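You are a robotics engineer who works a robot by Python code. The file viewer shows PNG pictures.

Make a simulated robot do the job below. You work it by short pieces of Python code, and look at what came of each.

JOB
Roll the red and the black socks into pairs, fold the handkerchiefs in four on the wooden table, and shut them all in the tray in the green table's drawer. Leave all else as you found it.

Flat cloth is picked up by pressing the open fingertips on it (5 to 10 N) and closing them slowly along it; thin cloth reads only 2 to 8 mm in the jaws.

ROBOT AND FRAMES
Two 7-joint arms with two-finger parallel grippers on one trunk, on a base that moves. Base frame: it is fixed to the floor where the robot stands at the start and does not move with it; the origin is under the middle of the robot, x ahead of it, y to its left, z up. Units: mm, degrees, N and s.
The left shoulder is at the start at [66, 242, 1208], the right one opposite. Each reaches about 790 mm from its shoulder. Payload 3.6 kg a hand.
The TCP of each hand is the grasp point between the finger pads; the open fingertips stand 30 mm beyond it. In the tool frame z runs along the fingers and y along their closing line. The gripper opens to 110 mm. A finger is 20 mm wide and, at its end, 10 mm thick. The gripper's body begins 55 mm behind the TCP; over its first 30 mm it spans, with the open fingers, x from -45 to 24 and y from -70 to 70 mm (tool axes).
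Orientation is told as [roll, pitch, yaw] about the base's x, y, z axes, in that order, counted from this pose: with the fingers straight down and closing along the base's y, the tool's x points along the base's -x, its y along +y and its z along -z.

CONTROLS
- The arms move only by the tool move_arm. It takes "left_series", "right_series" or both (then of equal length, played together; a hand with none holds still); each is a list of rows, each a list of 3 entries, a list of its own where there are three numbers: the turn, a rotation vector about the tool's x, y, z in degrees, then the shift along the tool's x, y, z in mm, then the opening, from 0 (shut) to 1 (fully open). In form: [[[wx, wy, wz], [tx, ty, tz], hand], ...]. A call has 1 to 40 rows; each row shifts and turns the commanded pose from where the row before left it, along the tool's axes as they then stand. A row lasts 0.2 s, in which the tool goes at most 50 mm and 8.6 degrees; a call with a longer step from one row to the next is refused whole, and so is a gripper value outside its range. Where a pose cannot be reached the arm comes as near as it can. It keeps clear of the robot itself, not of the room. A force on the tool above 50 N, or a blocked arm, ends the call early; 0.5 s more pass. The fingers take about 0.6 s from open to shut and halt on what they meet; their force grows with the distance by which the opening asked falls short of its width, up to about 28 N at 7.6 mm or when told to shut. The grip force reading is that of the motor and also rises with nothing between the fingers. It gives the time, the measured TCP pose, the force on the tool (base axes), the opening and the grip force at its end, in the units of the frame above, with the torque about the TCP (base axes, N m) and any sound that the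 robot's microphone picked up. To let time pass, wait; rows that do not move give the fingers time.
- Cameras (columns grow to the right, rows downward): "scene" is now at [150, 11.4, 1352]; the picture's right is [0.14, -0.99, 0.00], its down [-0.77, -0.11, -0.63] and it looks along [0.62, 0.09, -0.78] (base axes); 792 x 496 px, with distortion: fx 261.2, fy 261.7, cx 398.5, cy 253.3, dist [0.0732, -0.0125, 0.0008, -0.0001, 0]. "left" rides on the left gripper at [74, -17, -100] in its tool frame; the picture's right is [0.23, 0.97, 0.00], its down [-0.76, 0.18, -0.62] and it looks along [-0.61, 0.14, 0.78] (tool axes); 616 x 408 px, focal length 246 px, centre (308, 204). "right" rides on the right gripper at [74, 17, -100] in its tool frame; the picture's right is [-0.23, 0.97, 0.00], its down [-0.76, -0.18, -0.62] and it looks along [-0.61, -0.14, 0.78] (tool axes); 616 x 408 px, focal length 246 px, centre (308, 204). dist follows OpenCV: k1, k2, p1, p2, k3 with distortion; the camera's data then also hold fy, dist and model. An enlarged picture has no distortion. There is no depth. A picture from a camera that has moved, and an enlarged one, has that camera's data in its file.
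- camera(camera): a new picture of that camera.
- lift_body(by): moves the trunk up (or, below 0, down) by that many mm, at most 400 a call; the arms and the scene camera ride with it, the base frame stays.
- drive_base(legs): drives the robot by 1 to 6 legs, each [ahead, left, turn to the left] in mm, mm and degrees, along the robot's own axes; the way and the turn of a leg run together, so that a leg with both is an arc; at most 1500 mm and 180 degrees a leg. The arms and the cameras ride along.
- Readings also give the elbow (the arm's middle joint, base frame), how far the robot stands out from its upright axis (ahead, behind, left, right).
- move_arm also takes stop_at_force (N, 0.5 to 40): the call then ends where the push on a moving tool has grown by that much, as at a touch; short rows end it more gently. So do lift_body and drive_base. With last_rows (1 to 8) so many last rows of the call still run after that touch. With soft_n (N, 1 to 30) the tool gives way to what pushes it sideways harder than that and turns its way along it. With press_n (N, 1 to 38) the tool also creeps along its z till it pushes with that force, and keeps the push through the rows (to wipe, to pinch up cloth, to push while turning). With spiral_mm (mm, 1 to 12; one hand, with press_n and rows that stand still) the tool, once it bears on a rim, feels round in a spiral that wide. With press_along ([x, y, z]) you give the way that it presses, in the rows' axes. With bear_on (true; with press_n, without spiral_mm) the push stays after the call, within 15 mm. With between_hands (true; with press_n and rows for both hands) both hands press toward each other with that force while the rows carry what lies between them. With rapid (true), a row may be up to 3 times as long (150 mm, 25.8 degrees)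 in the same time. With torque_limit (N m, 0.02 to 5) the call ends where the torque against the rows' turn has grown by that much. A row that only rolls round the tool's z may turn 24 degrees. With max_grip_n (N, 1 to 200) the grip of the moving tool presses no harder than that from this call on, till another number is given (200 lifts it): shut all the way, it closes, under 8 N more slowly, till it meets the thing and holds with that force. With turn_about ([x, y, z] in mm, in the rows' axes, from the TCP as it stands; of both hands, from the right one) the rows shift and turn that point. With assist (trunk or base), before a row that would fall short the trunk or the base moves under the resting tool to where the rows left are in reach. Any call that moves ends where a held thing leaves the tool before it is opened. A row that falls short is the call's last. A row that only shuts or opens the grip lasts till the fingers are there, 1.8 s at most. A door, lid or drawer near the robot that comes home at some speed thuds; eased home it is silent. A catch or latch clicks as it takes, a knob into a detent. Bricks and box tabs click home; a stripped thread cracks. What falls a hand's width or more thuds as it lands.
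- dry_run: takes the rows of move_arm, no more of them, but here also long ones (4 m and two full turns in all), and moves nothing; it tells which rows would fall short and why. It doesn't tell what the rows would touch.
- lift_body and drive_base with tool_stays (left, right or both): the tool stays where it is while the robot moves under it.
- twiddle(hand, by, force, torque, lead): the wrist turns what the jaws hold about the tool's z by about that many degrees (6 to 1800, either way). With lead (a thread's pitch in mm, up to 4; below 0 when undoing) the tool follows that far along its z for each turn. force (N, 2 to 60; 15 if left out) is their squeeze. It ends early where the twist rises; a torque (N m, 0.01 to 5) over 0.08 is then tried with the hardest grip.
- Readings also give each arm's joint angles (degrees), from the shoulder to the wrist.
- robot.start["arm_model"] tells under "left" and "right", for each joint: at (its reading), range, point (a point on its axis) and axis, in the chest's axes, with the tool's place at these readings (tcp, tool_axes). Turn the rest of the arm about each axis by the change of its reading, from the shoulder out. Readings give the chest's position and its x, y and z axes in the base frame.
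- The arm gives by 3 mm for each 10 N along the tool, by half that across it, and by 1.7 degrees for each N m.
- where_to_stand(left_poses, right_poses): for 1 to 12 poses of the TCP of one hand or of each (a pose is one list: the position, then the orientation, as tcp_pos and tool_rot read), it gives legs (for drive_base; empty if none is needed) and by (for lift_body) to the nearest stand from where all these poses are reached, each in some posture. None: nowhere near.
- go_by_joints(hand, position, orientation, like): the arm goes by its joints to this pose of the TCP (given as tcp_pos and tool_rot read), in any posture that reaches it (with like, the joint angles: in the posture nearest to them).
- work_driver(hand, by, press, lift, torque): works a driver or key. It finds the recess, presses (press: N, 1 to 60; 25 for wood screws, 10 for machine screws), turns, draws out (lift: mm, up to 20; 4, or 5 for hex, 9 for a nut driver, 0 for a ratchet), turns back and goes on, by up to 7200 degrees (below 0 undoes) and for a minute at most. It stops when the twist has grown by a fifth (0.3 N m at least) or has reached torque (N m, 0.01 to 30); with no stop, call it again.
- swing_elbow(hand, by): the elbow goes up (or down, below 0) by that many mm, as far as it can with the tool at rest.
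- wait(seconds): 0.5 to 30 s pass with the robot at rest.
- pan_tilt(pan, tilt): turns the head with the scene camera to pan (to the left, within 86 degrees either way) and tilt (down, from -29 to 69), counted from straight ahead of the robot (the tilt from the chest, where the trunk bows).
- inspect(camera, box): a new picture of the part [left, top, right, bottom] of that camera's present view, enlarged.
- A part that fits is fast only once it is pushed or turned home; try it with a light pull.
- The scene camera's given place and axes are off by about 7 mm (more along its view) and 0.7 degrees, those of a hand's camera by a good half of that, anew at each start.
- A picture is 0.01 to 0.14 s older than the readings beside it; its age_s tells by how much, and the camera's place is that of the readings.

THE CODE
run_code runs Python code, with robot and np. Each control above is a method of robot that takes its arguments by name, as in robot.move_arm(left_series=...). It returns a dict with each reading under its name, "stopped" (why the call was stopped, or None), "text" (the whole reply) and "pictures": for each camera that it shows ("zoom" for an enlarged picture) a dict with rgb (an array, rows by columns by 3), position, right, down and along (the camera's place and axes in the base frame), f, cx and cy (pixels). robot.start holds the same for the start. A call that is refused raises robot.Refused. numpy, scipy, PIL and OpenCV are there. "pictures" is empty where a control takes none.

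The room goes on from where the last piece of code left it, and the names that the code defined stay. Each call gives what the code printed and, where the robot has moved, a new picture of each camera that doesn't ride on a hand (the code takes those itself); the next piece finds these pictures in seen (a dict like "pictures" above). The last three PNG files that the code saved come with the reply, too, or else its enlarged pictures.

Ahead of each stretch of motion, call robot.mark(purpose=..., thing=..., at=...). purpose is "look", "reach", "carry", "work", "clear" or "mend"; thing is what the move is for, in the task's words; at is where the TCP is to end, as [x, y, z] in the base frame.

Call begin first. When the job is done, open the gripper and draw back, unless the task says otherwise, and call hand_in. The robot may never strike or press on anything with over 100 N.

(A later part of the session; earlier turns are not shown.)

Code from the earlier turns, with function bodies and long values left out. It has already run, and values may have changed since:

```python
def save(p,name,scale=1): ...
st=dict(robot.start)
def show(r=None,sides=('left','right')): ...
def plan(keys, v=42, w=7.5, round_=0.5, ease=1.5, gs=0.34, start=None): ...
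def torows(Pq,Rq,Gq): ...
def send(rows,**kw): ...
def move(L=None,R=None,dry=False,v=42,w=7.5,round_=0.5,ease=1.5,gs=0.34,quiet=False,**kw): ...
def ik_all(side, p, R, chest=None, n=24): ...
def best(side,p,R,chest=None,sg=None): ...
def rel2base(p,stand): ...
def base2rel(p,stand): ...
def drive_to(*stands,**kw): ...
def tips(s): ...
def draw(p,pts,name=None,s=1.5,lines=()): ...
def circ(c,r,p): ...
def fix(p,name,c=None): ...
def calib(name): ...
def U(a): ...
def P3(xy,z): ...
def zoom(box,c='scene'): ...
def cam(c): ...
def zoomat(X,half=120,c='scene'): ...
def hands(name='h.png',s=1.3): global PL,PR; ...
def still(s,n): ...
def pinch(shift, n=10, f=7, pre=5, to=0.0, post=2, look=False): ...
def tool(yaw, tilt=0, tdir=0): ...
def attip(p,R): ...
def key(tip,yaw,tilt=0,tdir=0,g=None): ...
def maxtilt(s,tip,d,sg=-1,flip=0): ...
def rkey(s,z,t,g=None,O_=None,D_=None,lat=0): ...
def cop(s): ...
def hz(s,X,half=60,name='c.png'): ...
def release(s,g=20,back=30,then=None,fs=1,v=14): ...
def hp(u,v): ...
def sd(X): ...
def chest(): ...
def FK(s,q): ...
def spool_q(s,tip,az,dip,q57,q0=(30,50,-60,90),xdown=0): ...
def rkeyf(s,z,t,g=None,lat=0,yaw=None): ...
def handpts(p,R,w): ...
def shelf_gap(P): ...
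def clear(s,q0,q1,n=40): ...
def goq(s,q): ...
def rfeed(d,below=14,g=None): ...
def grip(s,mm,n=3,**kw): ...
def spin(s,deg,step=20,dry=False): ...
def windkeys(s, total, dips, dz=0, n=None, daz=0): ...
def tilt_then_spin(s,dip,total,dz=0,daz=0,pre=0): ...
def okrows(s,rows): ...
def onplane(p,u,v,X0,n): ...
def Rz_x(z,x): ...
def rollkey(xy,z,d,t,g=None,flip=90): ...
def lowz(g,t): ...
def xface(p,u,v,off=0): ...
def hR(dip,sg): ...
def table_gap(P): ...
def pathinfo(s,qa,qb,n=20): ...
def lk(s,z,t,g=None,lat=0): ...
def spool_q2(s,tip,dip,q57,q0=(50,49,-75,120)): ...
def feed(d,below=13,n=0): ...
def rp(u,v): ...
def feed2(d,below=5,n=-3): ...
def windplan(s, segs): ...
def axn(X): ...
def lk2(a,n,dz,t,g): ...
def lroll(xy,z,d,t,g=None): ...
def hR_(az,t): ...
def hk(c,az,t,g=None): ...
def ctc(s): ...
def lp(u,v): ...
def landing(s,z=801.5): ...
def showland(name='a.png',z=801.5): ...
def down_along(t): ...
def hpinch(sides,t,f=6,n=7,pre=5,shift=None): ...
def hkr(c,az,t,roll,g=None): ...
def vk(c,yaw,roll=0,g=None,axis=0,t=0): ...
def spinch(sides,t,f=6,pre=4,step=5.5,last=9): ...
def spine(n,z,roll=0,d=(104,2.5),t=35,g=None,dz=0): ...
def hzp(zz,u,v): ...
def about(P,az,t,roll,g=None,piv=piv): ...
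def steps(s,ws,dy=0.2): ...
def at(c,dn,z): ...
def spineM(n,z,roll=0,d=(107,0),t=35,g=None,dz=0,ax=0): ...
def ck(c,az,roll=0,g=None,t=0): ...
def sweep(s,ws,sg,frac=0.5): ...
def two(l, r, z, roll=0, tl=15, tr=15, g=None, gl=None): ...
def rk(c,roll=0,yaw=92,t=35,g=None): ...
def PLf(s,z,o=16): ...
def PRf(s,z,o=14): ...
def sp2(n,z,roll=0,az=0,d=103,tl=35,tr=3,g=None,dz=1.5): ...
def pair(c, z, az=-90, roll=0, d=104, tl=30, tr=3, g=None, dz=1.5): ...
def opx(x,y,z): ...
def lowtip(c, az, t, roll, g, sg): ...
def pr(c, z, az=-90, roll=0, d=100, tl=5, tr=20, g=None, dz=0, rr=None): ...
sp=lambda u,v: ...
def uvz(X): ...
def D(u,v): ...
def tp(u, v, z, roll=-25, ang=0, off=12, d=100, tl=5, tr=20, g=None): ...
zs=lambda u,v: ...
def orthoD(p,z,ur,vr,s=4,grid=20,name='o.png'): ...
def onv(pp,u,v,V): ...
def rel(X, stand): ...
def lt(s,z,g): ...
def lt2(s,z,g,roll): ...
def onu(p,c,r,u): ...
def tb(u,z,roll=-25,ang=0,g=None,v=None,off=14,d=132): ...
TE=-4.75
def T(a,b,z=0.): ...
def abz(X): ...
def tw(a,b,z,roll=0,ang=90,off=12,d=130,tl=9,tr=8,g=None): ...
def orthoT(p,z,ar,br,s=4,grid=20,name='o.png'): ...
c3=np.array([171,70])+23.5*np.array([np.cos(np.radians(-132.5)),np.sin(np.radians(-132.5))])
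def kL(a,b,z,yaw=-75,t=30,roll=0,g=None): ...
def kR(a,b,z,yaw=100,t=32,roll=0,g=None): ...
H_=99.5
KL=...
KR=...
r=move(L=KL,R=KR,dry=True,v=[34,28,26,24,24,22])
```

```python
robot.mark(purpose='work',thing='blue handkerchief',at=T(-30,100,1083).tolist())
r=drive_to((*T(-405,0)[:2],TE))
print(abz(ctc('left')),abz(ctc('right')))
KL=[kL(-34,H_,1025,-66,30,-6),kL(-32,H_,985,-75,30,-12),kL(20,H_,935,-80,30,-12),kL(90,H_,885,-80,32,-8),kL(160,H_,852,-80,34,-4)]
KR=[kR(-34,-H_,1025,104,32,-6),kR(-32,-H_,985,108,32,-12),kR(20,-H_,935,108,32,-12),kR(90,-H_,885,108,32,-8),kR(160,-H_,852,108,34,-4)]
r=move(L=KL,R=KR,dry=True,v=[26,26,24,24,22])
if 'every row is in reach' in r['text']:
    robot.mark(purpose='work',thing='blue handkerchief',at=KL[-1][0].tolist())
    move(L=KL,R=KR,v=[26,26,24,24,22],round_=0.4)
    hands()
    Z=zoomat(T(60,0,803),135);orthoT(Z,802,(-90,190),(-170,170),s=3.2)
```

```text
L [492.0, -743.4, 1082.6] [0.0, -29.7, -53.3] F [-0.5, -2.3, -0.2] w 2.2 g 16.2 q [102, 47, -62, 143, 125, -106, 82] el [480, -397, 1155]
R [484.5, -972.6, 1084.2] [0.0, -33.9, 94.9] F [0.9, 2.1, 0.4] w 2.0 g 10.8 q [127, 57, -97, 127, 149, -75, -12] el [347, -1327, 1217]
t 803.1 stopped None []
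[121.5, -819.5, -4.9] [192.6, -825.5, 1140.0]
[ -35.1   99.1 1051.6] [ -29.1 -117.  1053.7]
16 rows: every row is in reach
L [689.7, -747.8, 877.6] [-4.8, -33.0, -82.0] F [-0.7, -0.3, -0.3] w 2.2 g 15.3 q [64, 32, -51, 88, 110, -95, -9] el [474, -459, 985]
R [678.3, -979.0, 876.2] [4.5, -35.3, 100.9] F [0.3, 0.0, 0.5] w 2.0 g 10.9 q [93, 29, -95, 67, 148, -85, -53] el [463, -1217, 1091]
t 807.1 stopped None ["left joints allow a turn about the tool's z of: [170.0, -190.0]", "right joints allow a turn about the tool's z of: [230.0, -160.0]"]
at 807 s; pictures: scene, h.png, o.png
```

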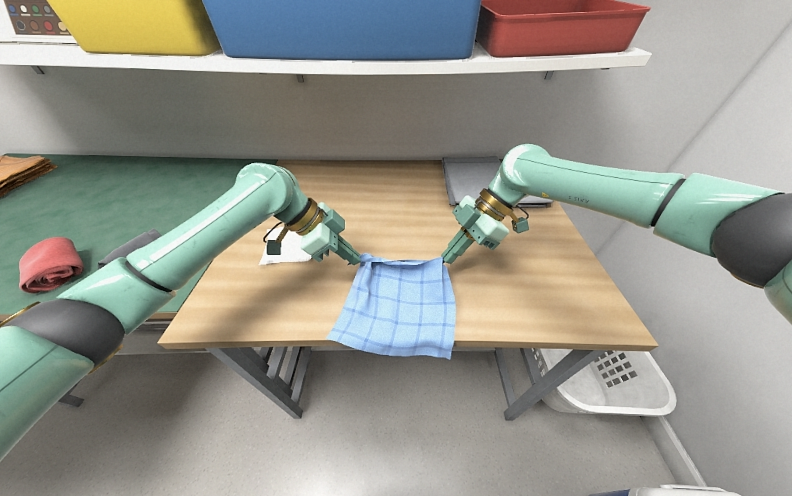

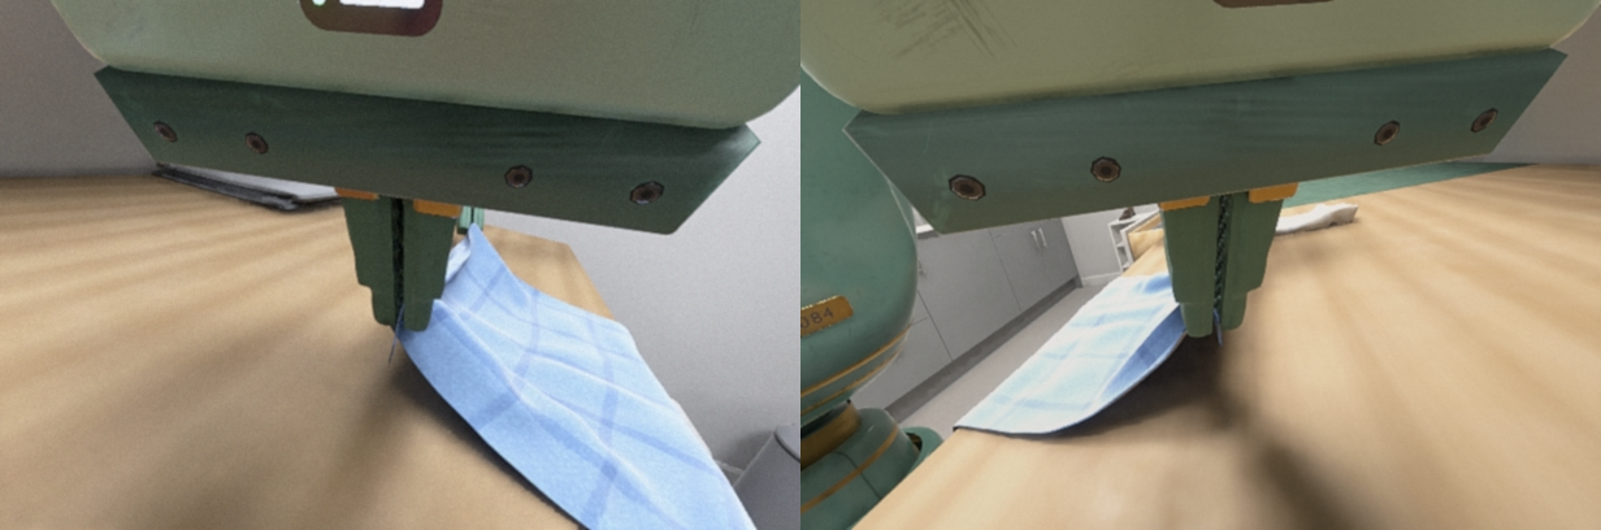

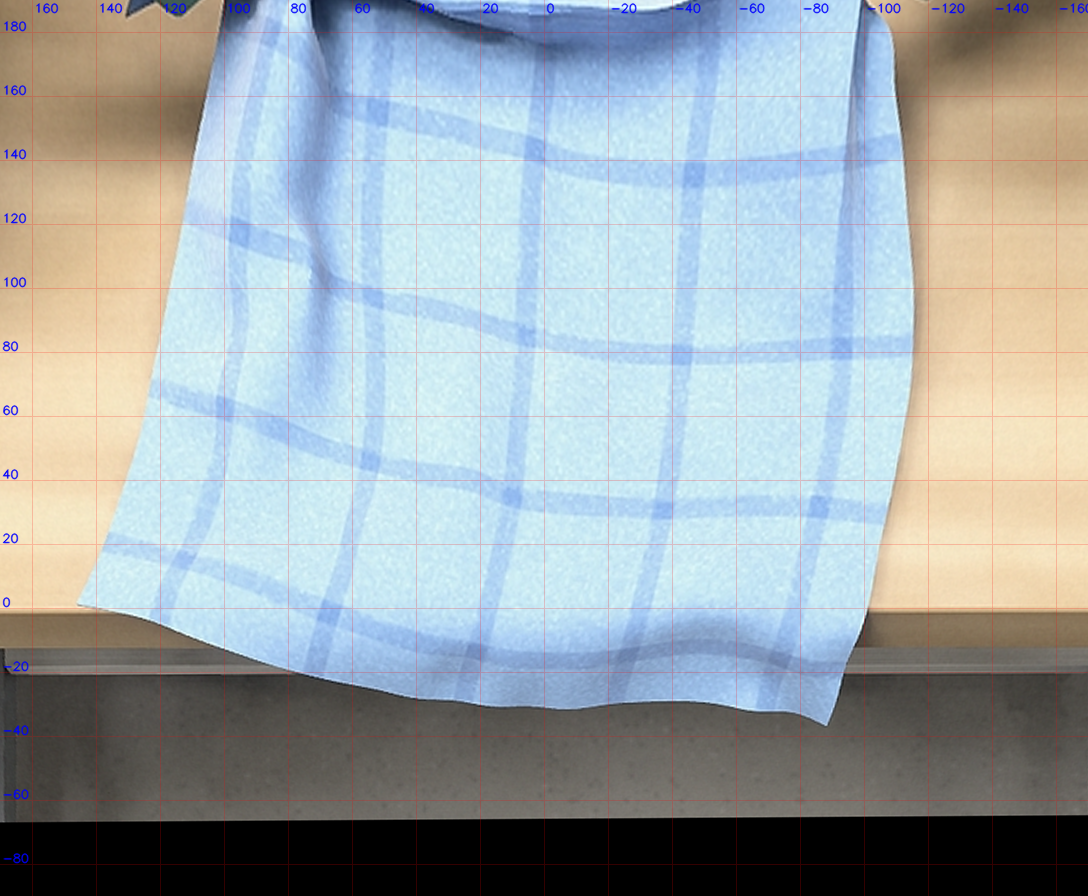

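```python
KL=[kL(160,100,846,-80,36,-2)]
KR=[kR(198,-98,846,108,36,2)]
r=move(L=KL,R=KR,dry=True,v=12)
if 'every row is in reach' in r['text']:
    robot.mark(purpose='work',thing='blue handkerchief',at=KR[-1][0].tolist())
    move(L=KL,R=KR,v=12)
    hands()
    Z=zoomat(T(85,0,803),150);orthoT(Z,802,(-60,260),(-170,170),s=3)
```

```text
5 rows: every row is in reach
L [689.5, -745.6, 870.1] [-2.4, -35.8, -83.2] F [-0.4, -1.2, -0.4] w 2.2 g 15.5 q [61, 33, -49, 89, 107, -92, -12] el [464, -453, 975]
R [715.3, -981.2, 870.9] [-2.3, -35.3, 104.2] F [0.3, 1.0, 0.4] w 2.0 g 10.9 q [91, 25, -92, 57, 145, -84, -60] el [471, -1197, 1082]
t 809.5 stopped None ["left joints allow a turn about the tool's z of: [160.0, -190.0]", "right joints allow a turn about the tool's z of: [240.0, -120.0]"]
at 810 s; pictures: scene, h.png, o.png
```

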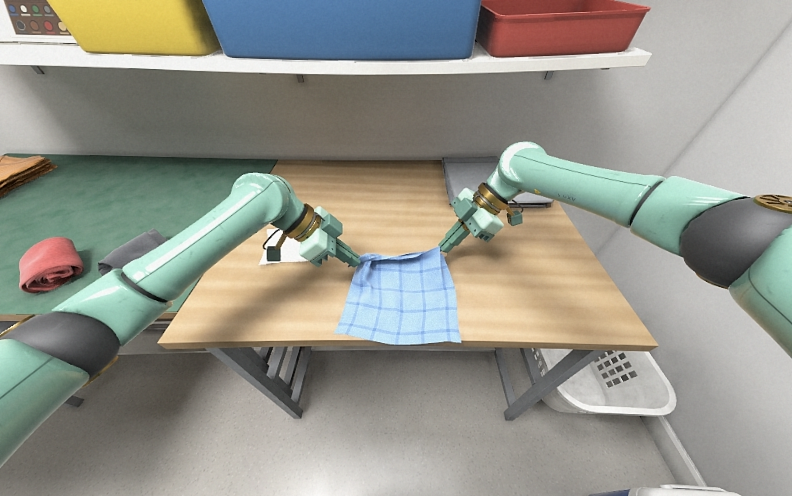

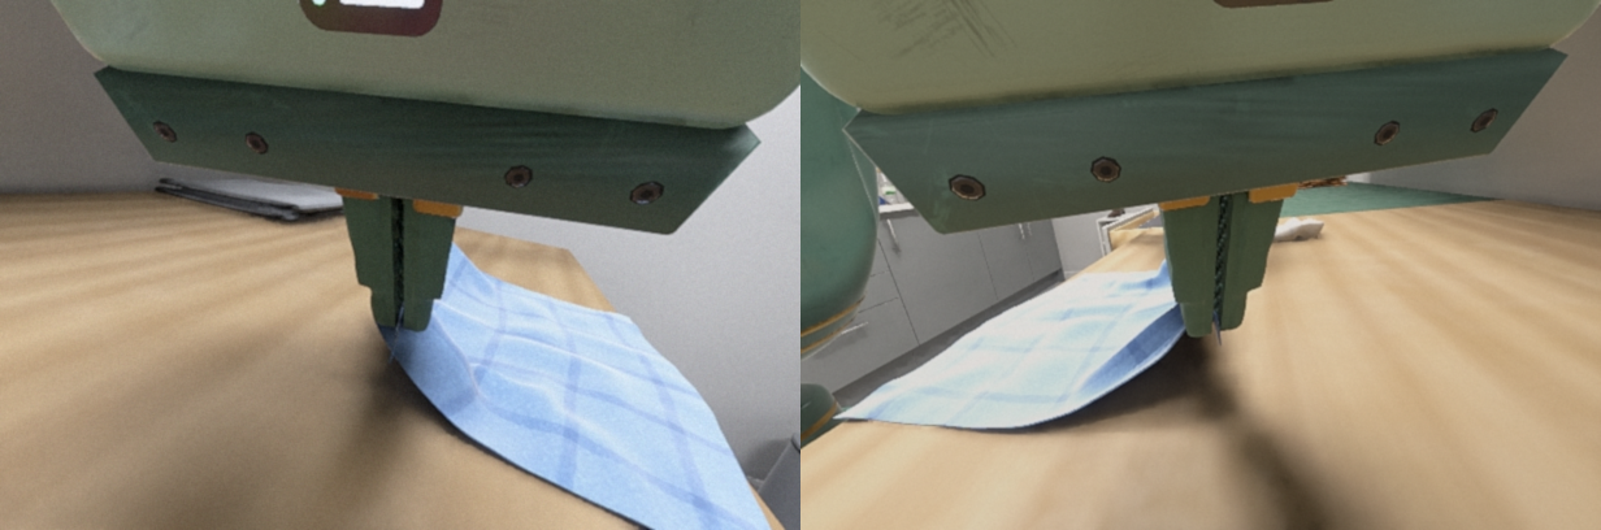

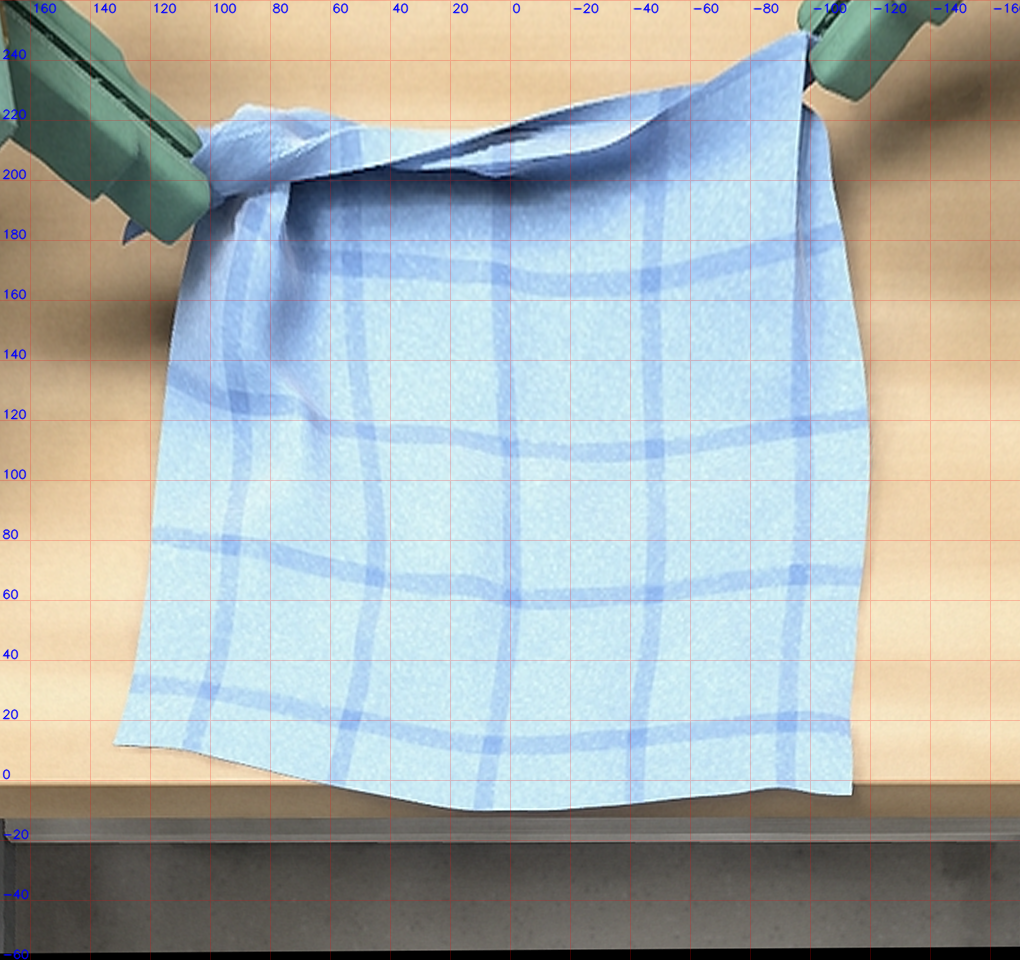

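```python
KL=[kL(150,102,876,-74,33,2),kL(110,105,884,-62,28,4),kL(66,108,858,-52,22,4),kL(34,109,828,-47,16,2)]
KR=[kR(168,-96,884,102,33,8),kR(106,-94,893,96,30,20),kR(52,-91,862,92,26,30),kR(14,-90,830,88,22,36)]
r=move(L=KL,R=KR,dry=True,v=18)
if 'every row is in reach' in r['text']:
    robot.mark(purpose='work',thing='blue handkerchief',at=KL[-1][0].tolist())
    move(L=KL,R=KR,v=18)
    hands()
    Z=zoomat(T(65,0,803),125);orthoT(Z,803,(-50,190),(-170,170),s=3.2)
```

```text
16 rows: every row is in reach
L [558.9, -737.2, 857.2] [1.6, -17.3, -52.4] F [-0.5, -1.4, -0.1] w 2.2 g 15.8 q [61, 41, -66, 126, 89, -108, 62] el [448, -421, 983]
R [511.1, -950.7, 852.7] [-38.2, -18.7, 97.1] F [0.4, 1.2, 0.3] w 2.0 g 10.6 q [81, 48, -106, 141, 39, -78, 36] el [388, -1297, 1051]
t 813.2 stopped None ["left joints allow a turn about the tool's z of: [230.0, -110.0]", "right joints allow a turn about the tool's z of: [210.0, -240.0]"]
at 813 s; pictures: scene, h.png, o.png
```

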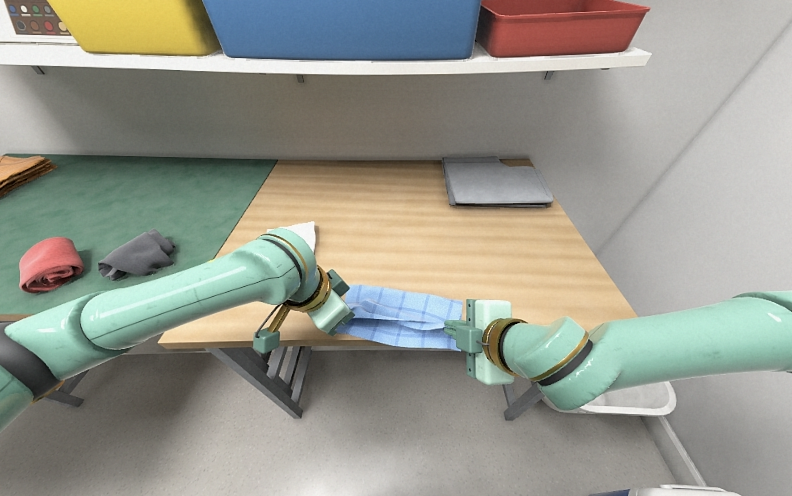

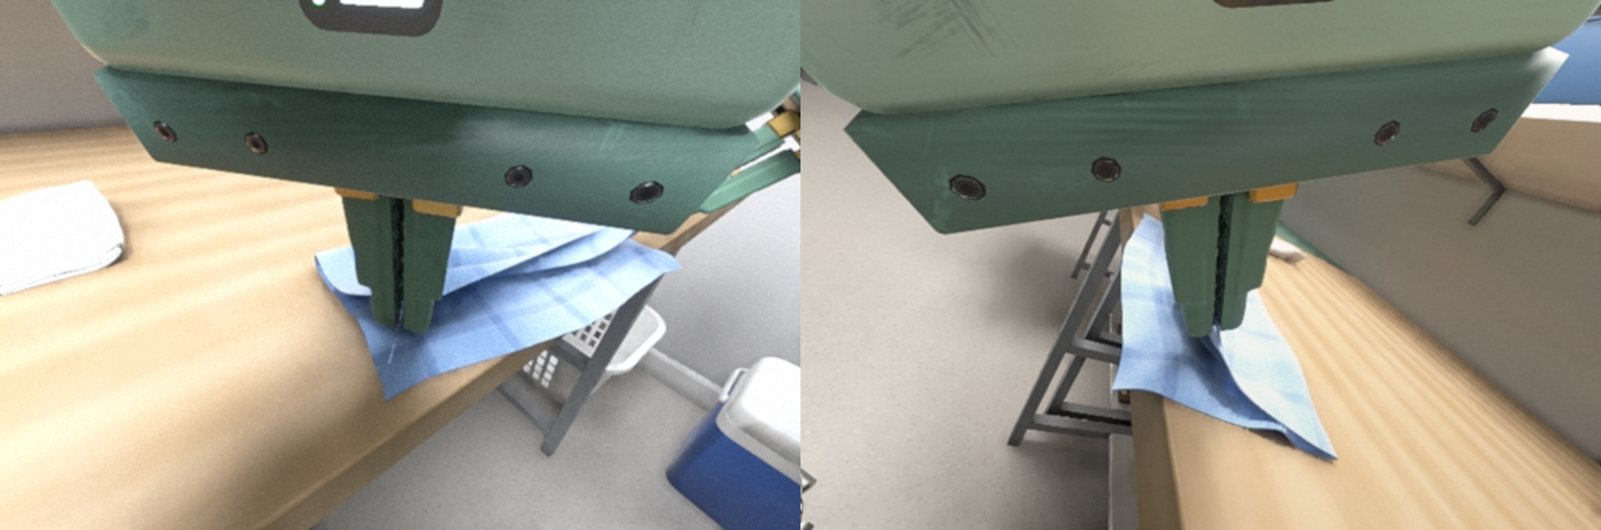

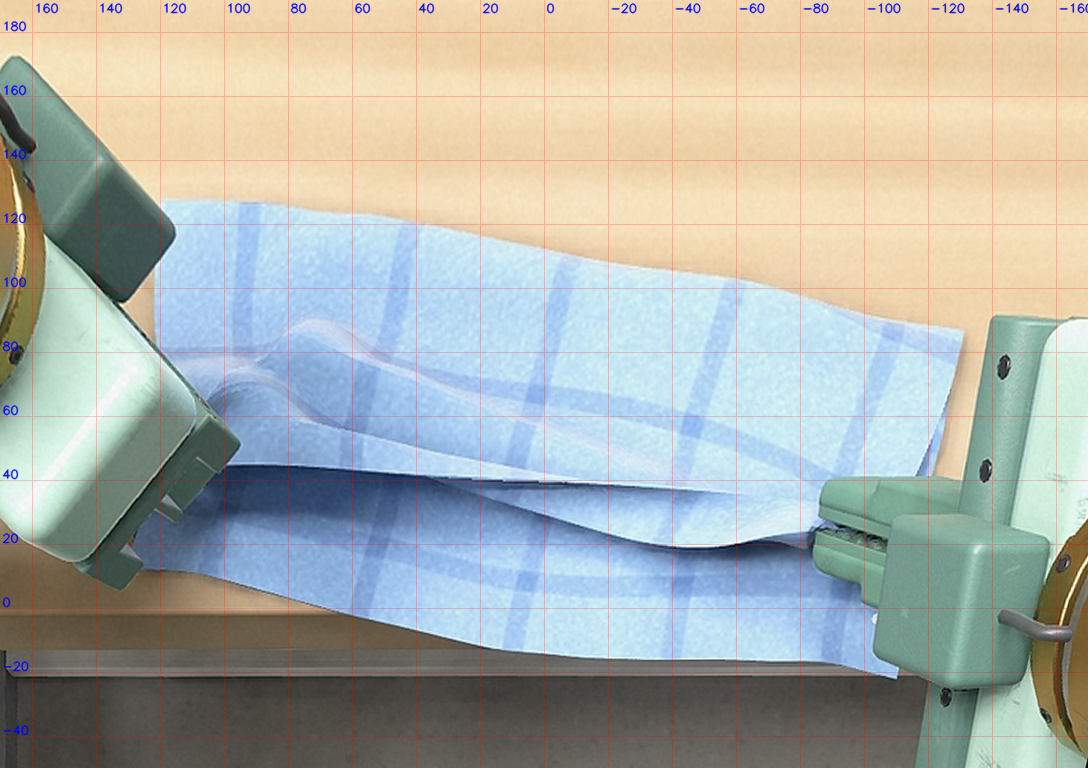

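```python
KL=[kL(30,111,809,-45,12,0)]
KR=[kR(8,-89,812,80,14,40)]
r=move(L=KL,R=KR,dry=True,v=10)
if 'every row is in reach' in r['text']:
    robot.mark(purpose='work',thing='blue handkerchief',at=KL[-1][0].tolist())
    move(L=KL,R=KR,v=10,quiet=True)
    robot.mark(purpose='clear',thing='blue handkerchief',at=kL(30,120,850,-45,12,0)[0].tolist())
    r=send({'left':[[[0,0,0],[0,0,-1],12/110],[[0,0,0],[0,0,-1],26/110],[[0,0,0],[0,0,-1],28/110]],'right':[[[0,0,0],[0,0,0],12/110],[[0,0,0],[0,0,-2],26/110],[[0,0,0],[0,0,-3],28/110]]})
    move(L=[kL(26,116,828,-45,14,0,28),kL(30,135,858,-48,22,0,28)],R=[kR(-6,-96,826,80,14,36,28),kR(0,-118,860,78,22,18,28)],v=[12,22])
    hands()
    Z=zoomat(T(55,0,803),125);orthoT(Z,803,(-60,160),(-170,170),s=3.4)
```

```text
4 rows: every row is in reach
L [556.6, -708.9, 885.7] [0.0, -21.9, -52.7] F [-0.2, -0.4, -0.5] w 29.2 g 0.1 q [59, 48, -58, 132, 91, -103, 56] el [426, -384, 996]
R [500.7, -978.0, 886.4] [-19.1, -24.6, 80.3] F [0.3, -0.1, 0.5] w 29.0 g 0.1 q [86, 55, -95, 142, 69, -76, 34] el [365, -1322, 1080]
t 817.3 stopped None ["left joints allow a turn about the tool's z of: [220.0, -110.0]", "right joints allow a turn about the tool's z of: [140.0, -230.0]"]
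at 817 s; pictures: scene, h.png, o.png
```

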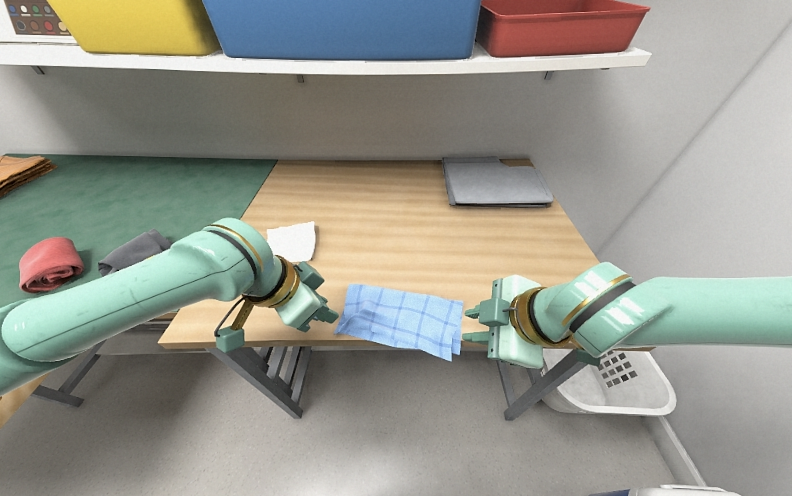

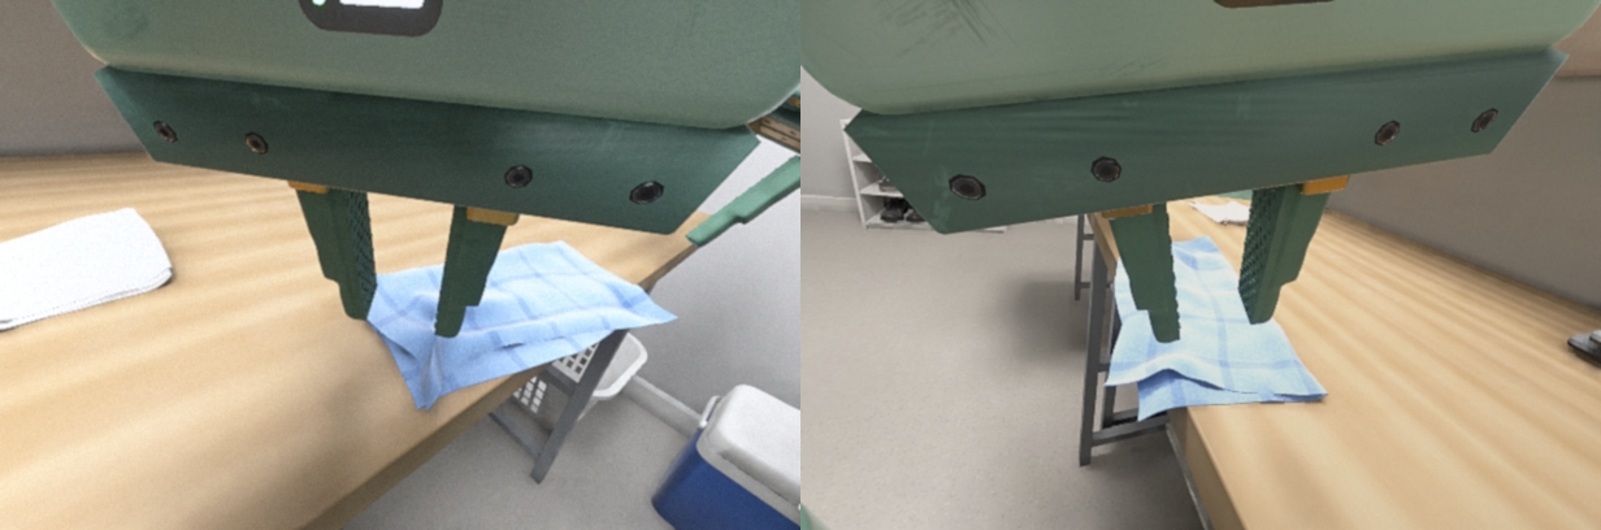

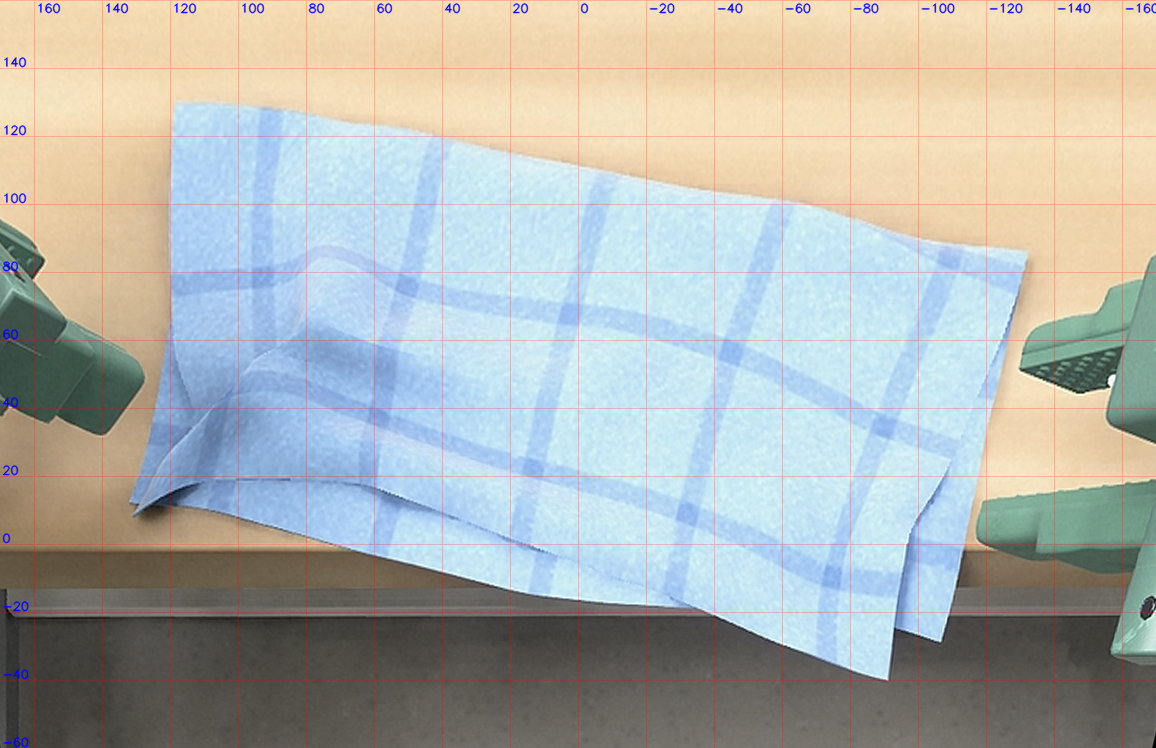

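```python
for s_,k_ in (('left',kL(-6,48,802,-90,10,70,36)),('right',kR(-6,-48,802,90,10,70,36)),('left',kL(-60,48,815,-90,10,70,36)),('right',kR(-80,-60,825,90,10,66,36))):
    b_=best(s_,k_[0],k_[1],sg=-1);print(s_,None if b_ is None else (b_[0].round(),round(b_[1]),abz(b_[2])),abz(k_[0]-190*k_[1][:,2]))
KL=[vk(T(50,60,850),-25+TE,0,60,t=10),vk(T(56,-12,822),-10+TE,0,90),vk(T(56,-12,806),-10+TE,0,90),vk(T(75,-9,804),-50+TE,0,90),vk(T(84,-5,804),-90+TE,0,90),vk(T(70,10,840),-90+TE,0,70),kL(-30,45,850,-90,10,45,40),kL(-50,48,818,-90,10,70,36),kL(-6,48,802,-90,10,70,36)]
KR=[kR(-50,-130,855,86,16,40,36),kR(-85,-110,835,90,10,62,36)]+[kR(-85,-110,835,90,10,62,36)]*4+[kR(-70,-70,825,90,10,66,36),kR(-50,-48,818,90,10,70,36),kR(-6,-48,802,90,10,70,36)]
r=move(L=KL,R=KR,dry=True,w=8.3)
print(st['stands out'],abz(st['chest position']))
```

```text
left (array([ 15.,  29., -72., 128., -28., -85.,   9.]), 16, array([-284. ,  364.8,  851. ])) [-209.6   86.2  876.1]
right (array([ 11.,  26., -68., 127., -30., -81.,   4.]), 17, array([-303. , -358.4,  844.6])) [-209.6  -86.2  876.1]
left (array([  4.,  28., -72., 133., -38., -84.,   5.]), 11, array([-340.3,  362.6,  850.1])) [-263.6   86.2  889.1]
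right (array([ -2.,  28., -70., 138., -35., -85.,  -0.]), 6, array([-367.1, -367. ,  853.3])) [-277.9  -98.2  913.1]
29 rows: left hand would fall short: row 24, 25, 26, 27 (row 24: the arm would meet the robot's body; short by 18.0 mm and 8.0 degrees; another posture of the arm reaches the last pose; with assist the robot looks for a place from which the rows are in reach)
right hand would fall short: row 2, 3, 4, 5, 6, 7 (row 2: joint 4 at its end (1 is at the shoulder); short by 17.0 mm and 6.0 degrees; another posture of the arm reaches the last pose; with assist the robot looks for a place from which the rows are in reach)
[460.0, 310.0, 530.0, 540.0] [-331.   -3. 1140.]
at 817 s; pictures: scene
```

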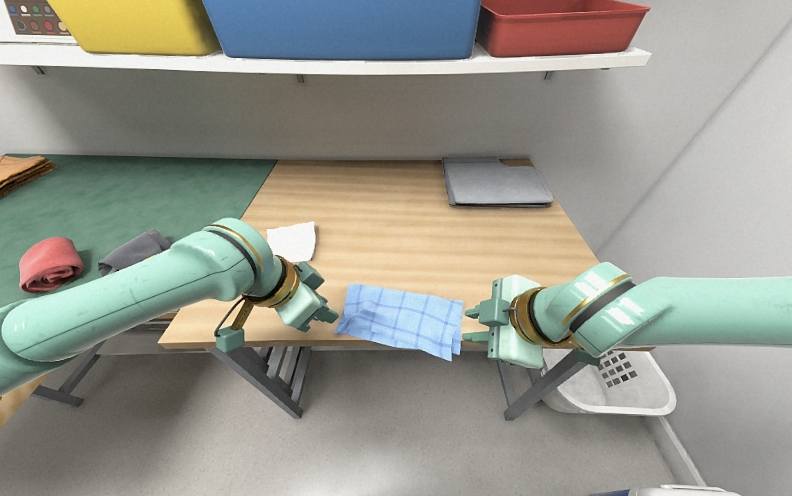

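```python
robot.mark(purpose='reach',thing='blue handkerchief',at=T(56,-12,836).tolist())
r=drive_to((*T(-492,0)[:2],TE))
KL=[vk(T(10,70,858),-28+TE,0,60,t=12),vk(T(56,-12,826),-10+TE,0,90),vk(T(56,-12,808),-10+TE,0,90)]
KL2=[vk(T(75,-9,804),-50+TE,0,90),vk(T(84,-5,804),-90+TE,0,90),vk(T(70,10,840),-90+TE,0,70),kL(-30,45,850,-90,10,45,40),kL(-50,48,818,-90,10,70,36),kL(-6,48,802,-90,10,70,36)]
KR=[kR(-90,-122,850,84,18,36,32),kR(-88,-118,838,90,12,54,36),kR(-85,-115,832,90,10,60,36)]
KR2=[KR[-1]]*3+[kR(-70,-70,825,90,10,66,36),kR(-50,-48,818,90,10,70,36),kR(-6,-48,802,90,10,70,36)]
r=move(L=KL+KL2,R=KR+KR2,dry=True,w=8.3)
if 'every row is in reach' in r['text']:
    move(L=KL,R=KR,v=[36,30,12],w=8.3,round_=0.4)
    hands()
    Z=zoomat(T(55,0,803),125);orthoT(Z,803,(-60,160),(-170,170),s=3.4)
```

```text
L [468.7, -698.0, 885.0] [0.0, -21.8, -52.6] F [-0.2, -0.1, -0.4] w 29.2 g 0.0 q [59, 48, -58, 132, 91, -103, 56] el [336, -374, 997]
R [412.9, -967.2, 885.4] [-19.0, -24.5, 80.4] F [0.2, 0.3, 0.3] w 29.0 g 0.0 q [86, 55, -96, 142, 69, -76, 34] el [277, -1312, 1080]
t 818.4 stopped None []
[33.5, -809.9, -4.6] [104.6, -815.2, 1139.9]
28 rows: right hand would fall short: row 2, 3, 4, 5, 6, 7 (row 2: joint 4 at its end (1 is at the shoulder); short by 3.0 mm and 3.0 degrees; another posture of the arm reaches the last pose; with assist the robot looks for a place from which the rows are in reach)
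at 818 s; pictures: scene
```

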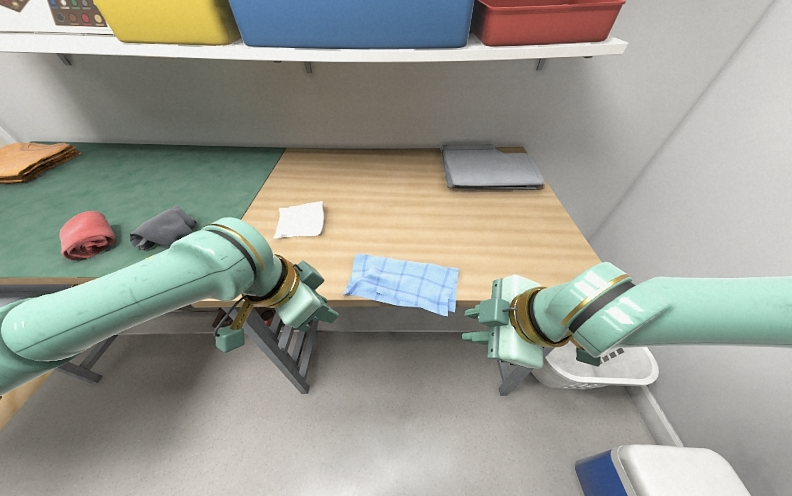

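```python
r=move(L=KL+KL2,dry=True,w=8.3)
if 'every row is in reach' in r['text']:
    move(L=KL,v=[36,30,12],w=8.3,round_=0.4)
    hands()
    Z=zoomat(T(55,0,803),125);orthoT(Z,803,(-60,160),(-170,170),s=3.4)
```

```text
28 rows: every row is in reach
L [575.8, -866.5, 839.3] [0.0, -0.3, -14.6] F [-0.1, 0.0, -0.1] w 90.2 g 0.1 q [78, 2, -74, 67, 101, -115, 89] el [431, -615, 1023]
t 820.7 stopped None ["left joints allow a turn about the tool's z of: [260.0, -80.0]"]
at 821 s; pictures: scene, h.png, o.png
```

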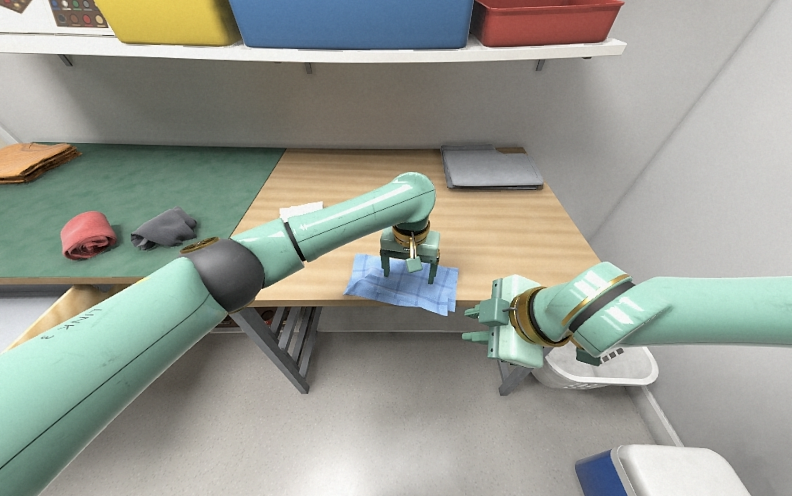

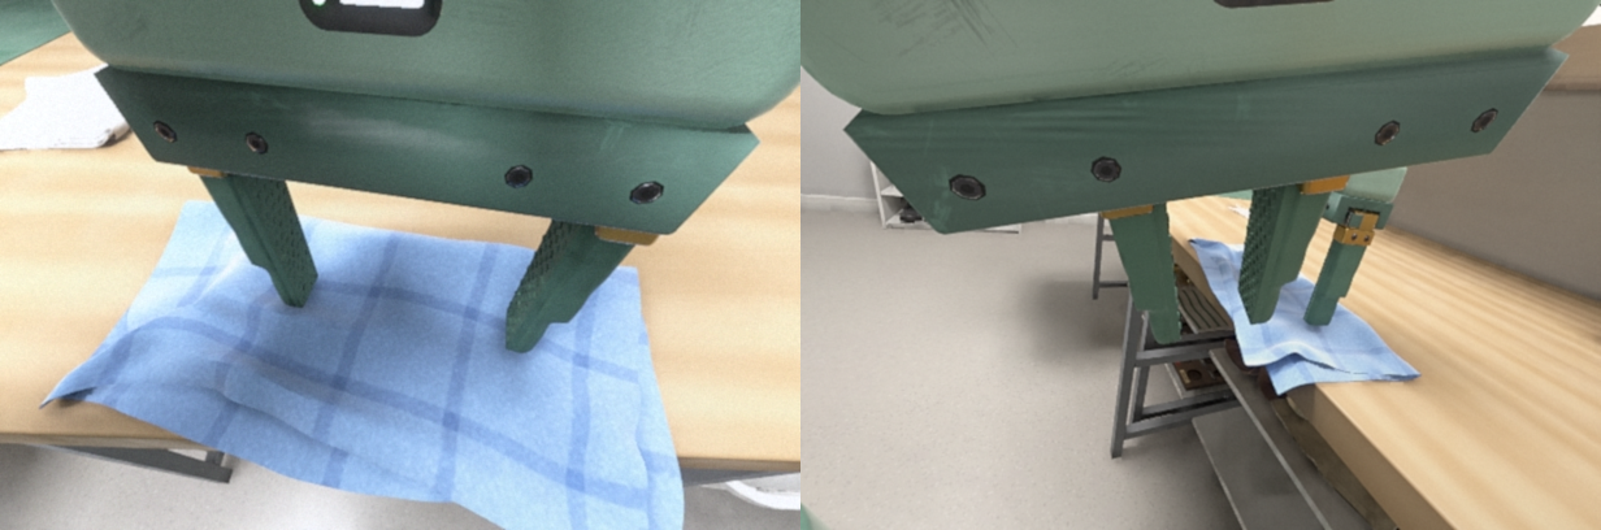

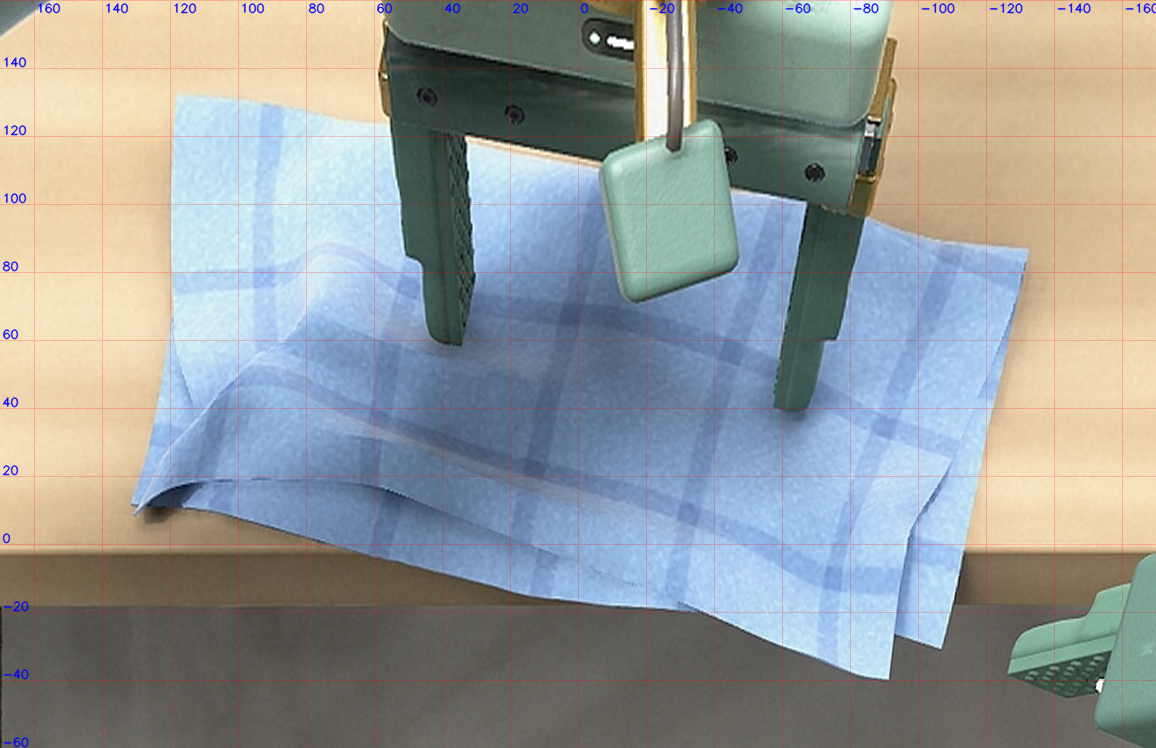

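```python
robot.mark(purpose='work',thing='blue handkerchief',at=T(79,-5,834).tolist())
rows,poses=plan({'left':[vk(T(72,-9,808),-40+TE,0,90),vk(T(79,-5,808),-85+TE,0,90)]},v=8,w=5.5)
r=send({'left':still('left',4)+rows['left']},press_n=6);show(r,('left',))
Z=zoomat(T(95,0,803),140);orthoT(Z,803,(-60,250),(-130,130),s=3)
hands()
```

```text
L [601.0, -862.3, 832.6] [-0.3, -0.1, -89.8] F [-0.9, 0.7, 5.4] w 90.2 g 0.1 q [77, -1, -69, 58, 97, -115, 6] el [427, -631, 1019]
t 825.2 stopped None ["left joints allow a turn about the tool's z of: [170.0, -170.0]"]
at 825 s; pictures: scene, o.png, h.png
```

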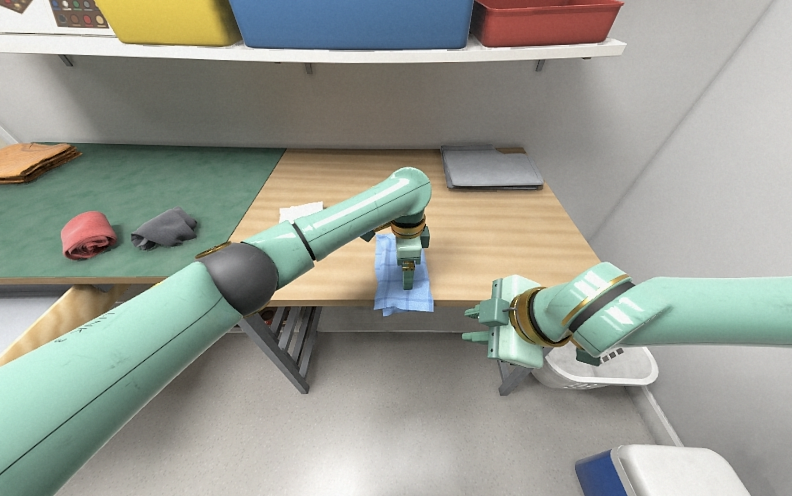

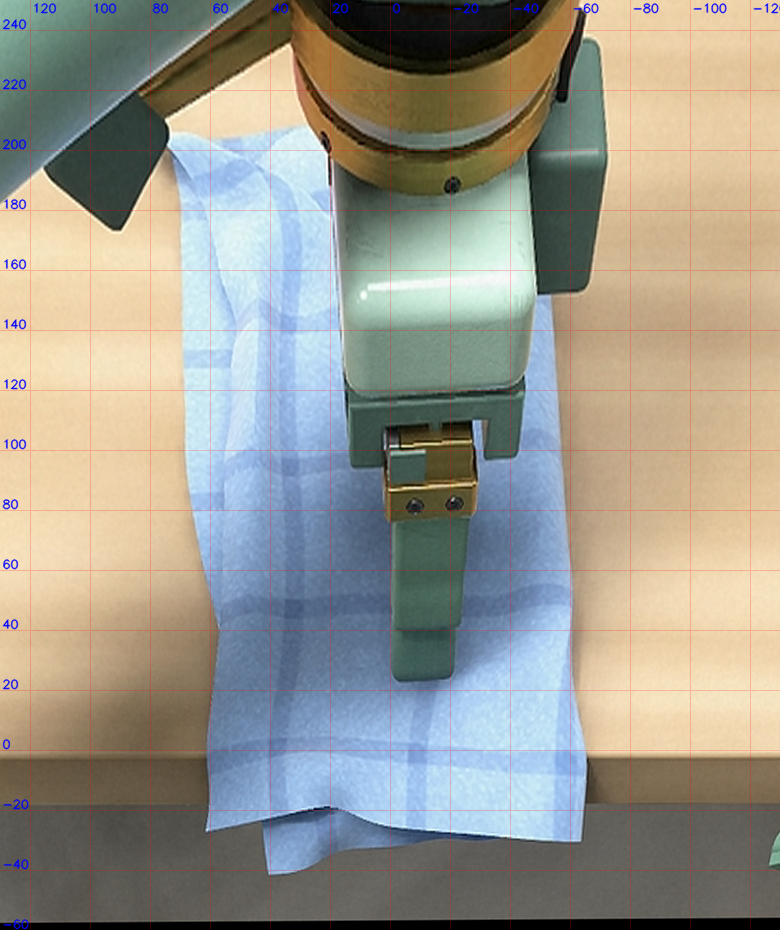

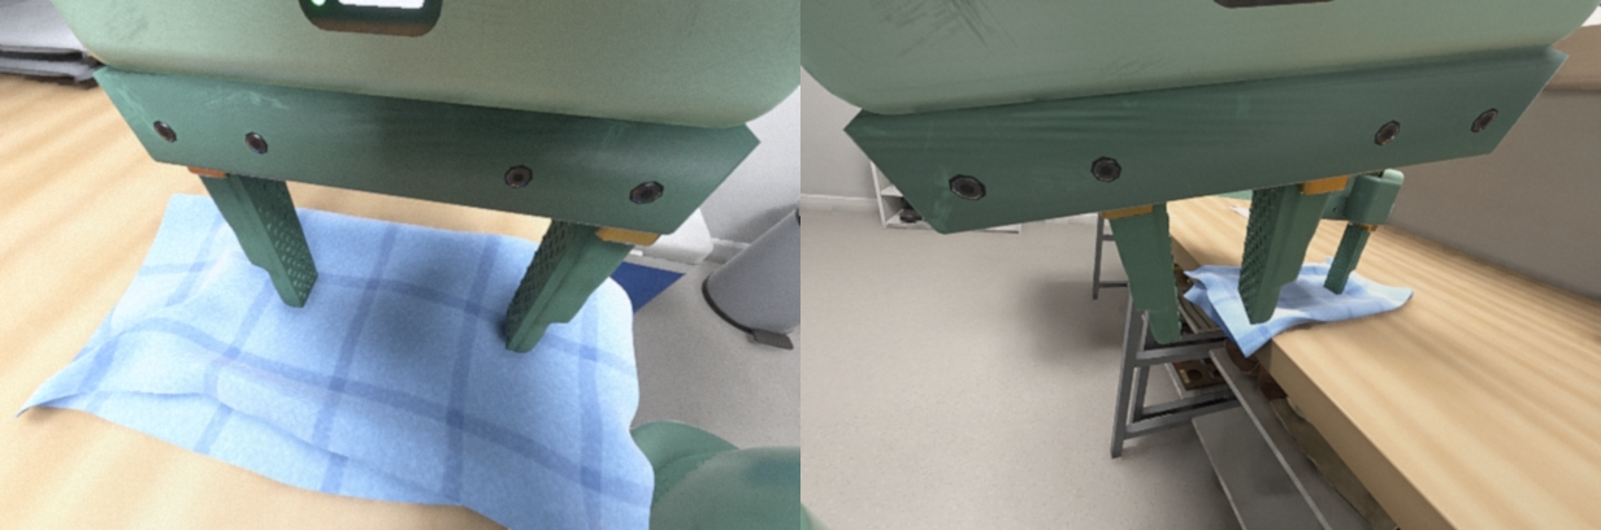

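```python
KL=[vk(T(74,-2,830),-87+TE,0,88),kL(20,15,858,-90,6,22,60),kL(-45,34,845,-90,10,52,44),kL(-58,37,812,-90,12,70,40)]
KR=[kR(-85,-116,860,80,22,20,30),kR(-72,-100,852,84,18,36,34),kR(-62,-72,835,88,14,56,38),kR(-58,-55,812,90,12,70,40)]
r=move(L=KL,R=KR,dry=True,v=[18,34,34,24],w=8.3)
if 'every row is in reach' in r['text']:
    robot.mark(purpose='reach',thing='blue handkerchief',at=KL[-1][0].tolist())
    move(L=KL,R=KR,v=[18,34,34,24],w=8.3,round_=0.4)
    hands()
    Z=zoomat(T(20,0,803),110);save(Z,'z.png',1.3)
```

```text
12 rows: every row is in reach
L [440.8, -799.1, 819.4] [70.4, -4.1, -106.0] F [-0.2, -0.7, -0.3] w 41.0 g 0.1 q [56, 28, -107, 125, 2, -111, 45] el [350, -471, 928]
R [432.1, -903.4, 822.2] [-70.3, -4.2, 96.6] F [0.0, -0.1, 0.7] w 38.0 g 0.1 q [62, 30, -112, 127, 5, -113, 51] el [304, -1207, 949]
t 827.9 stopped None ["left joints allow a turn about the tool's z of: [280.0, -220.0]", "right joints allow a turn about the tool's z of: [230.0, -280.0]"]
at 828 s; pictures: scene, h.png, z.png
```

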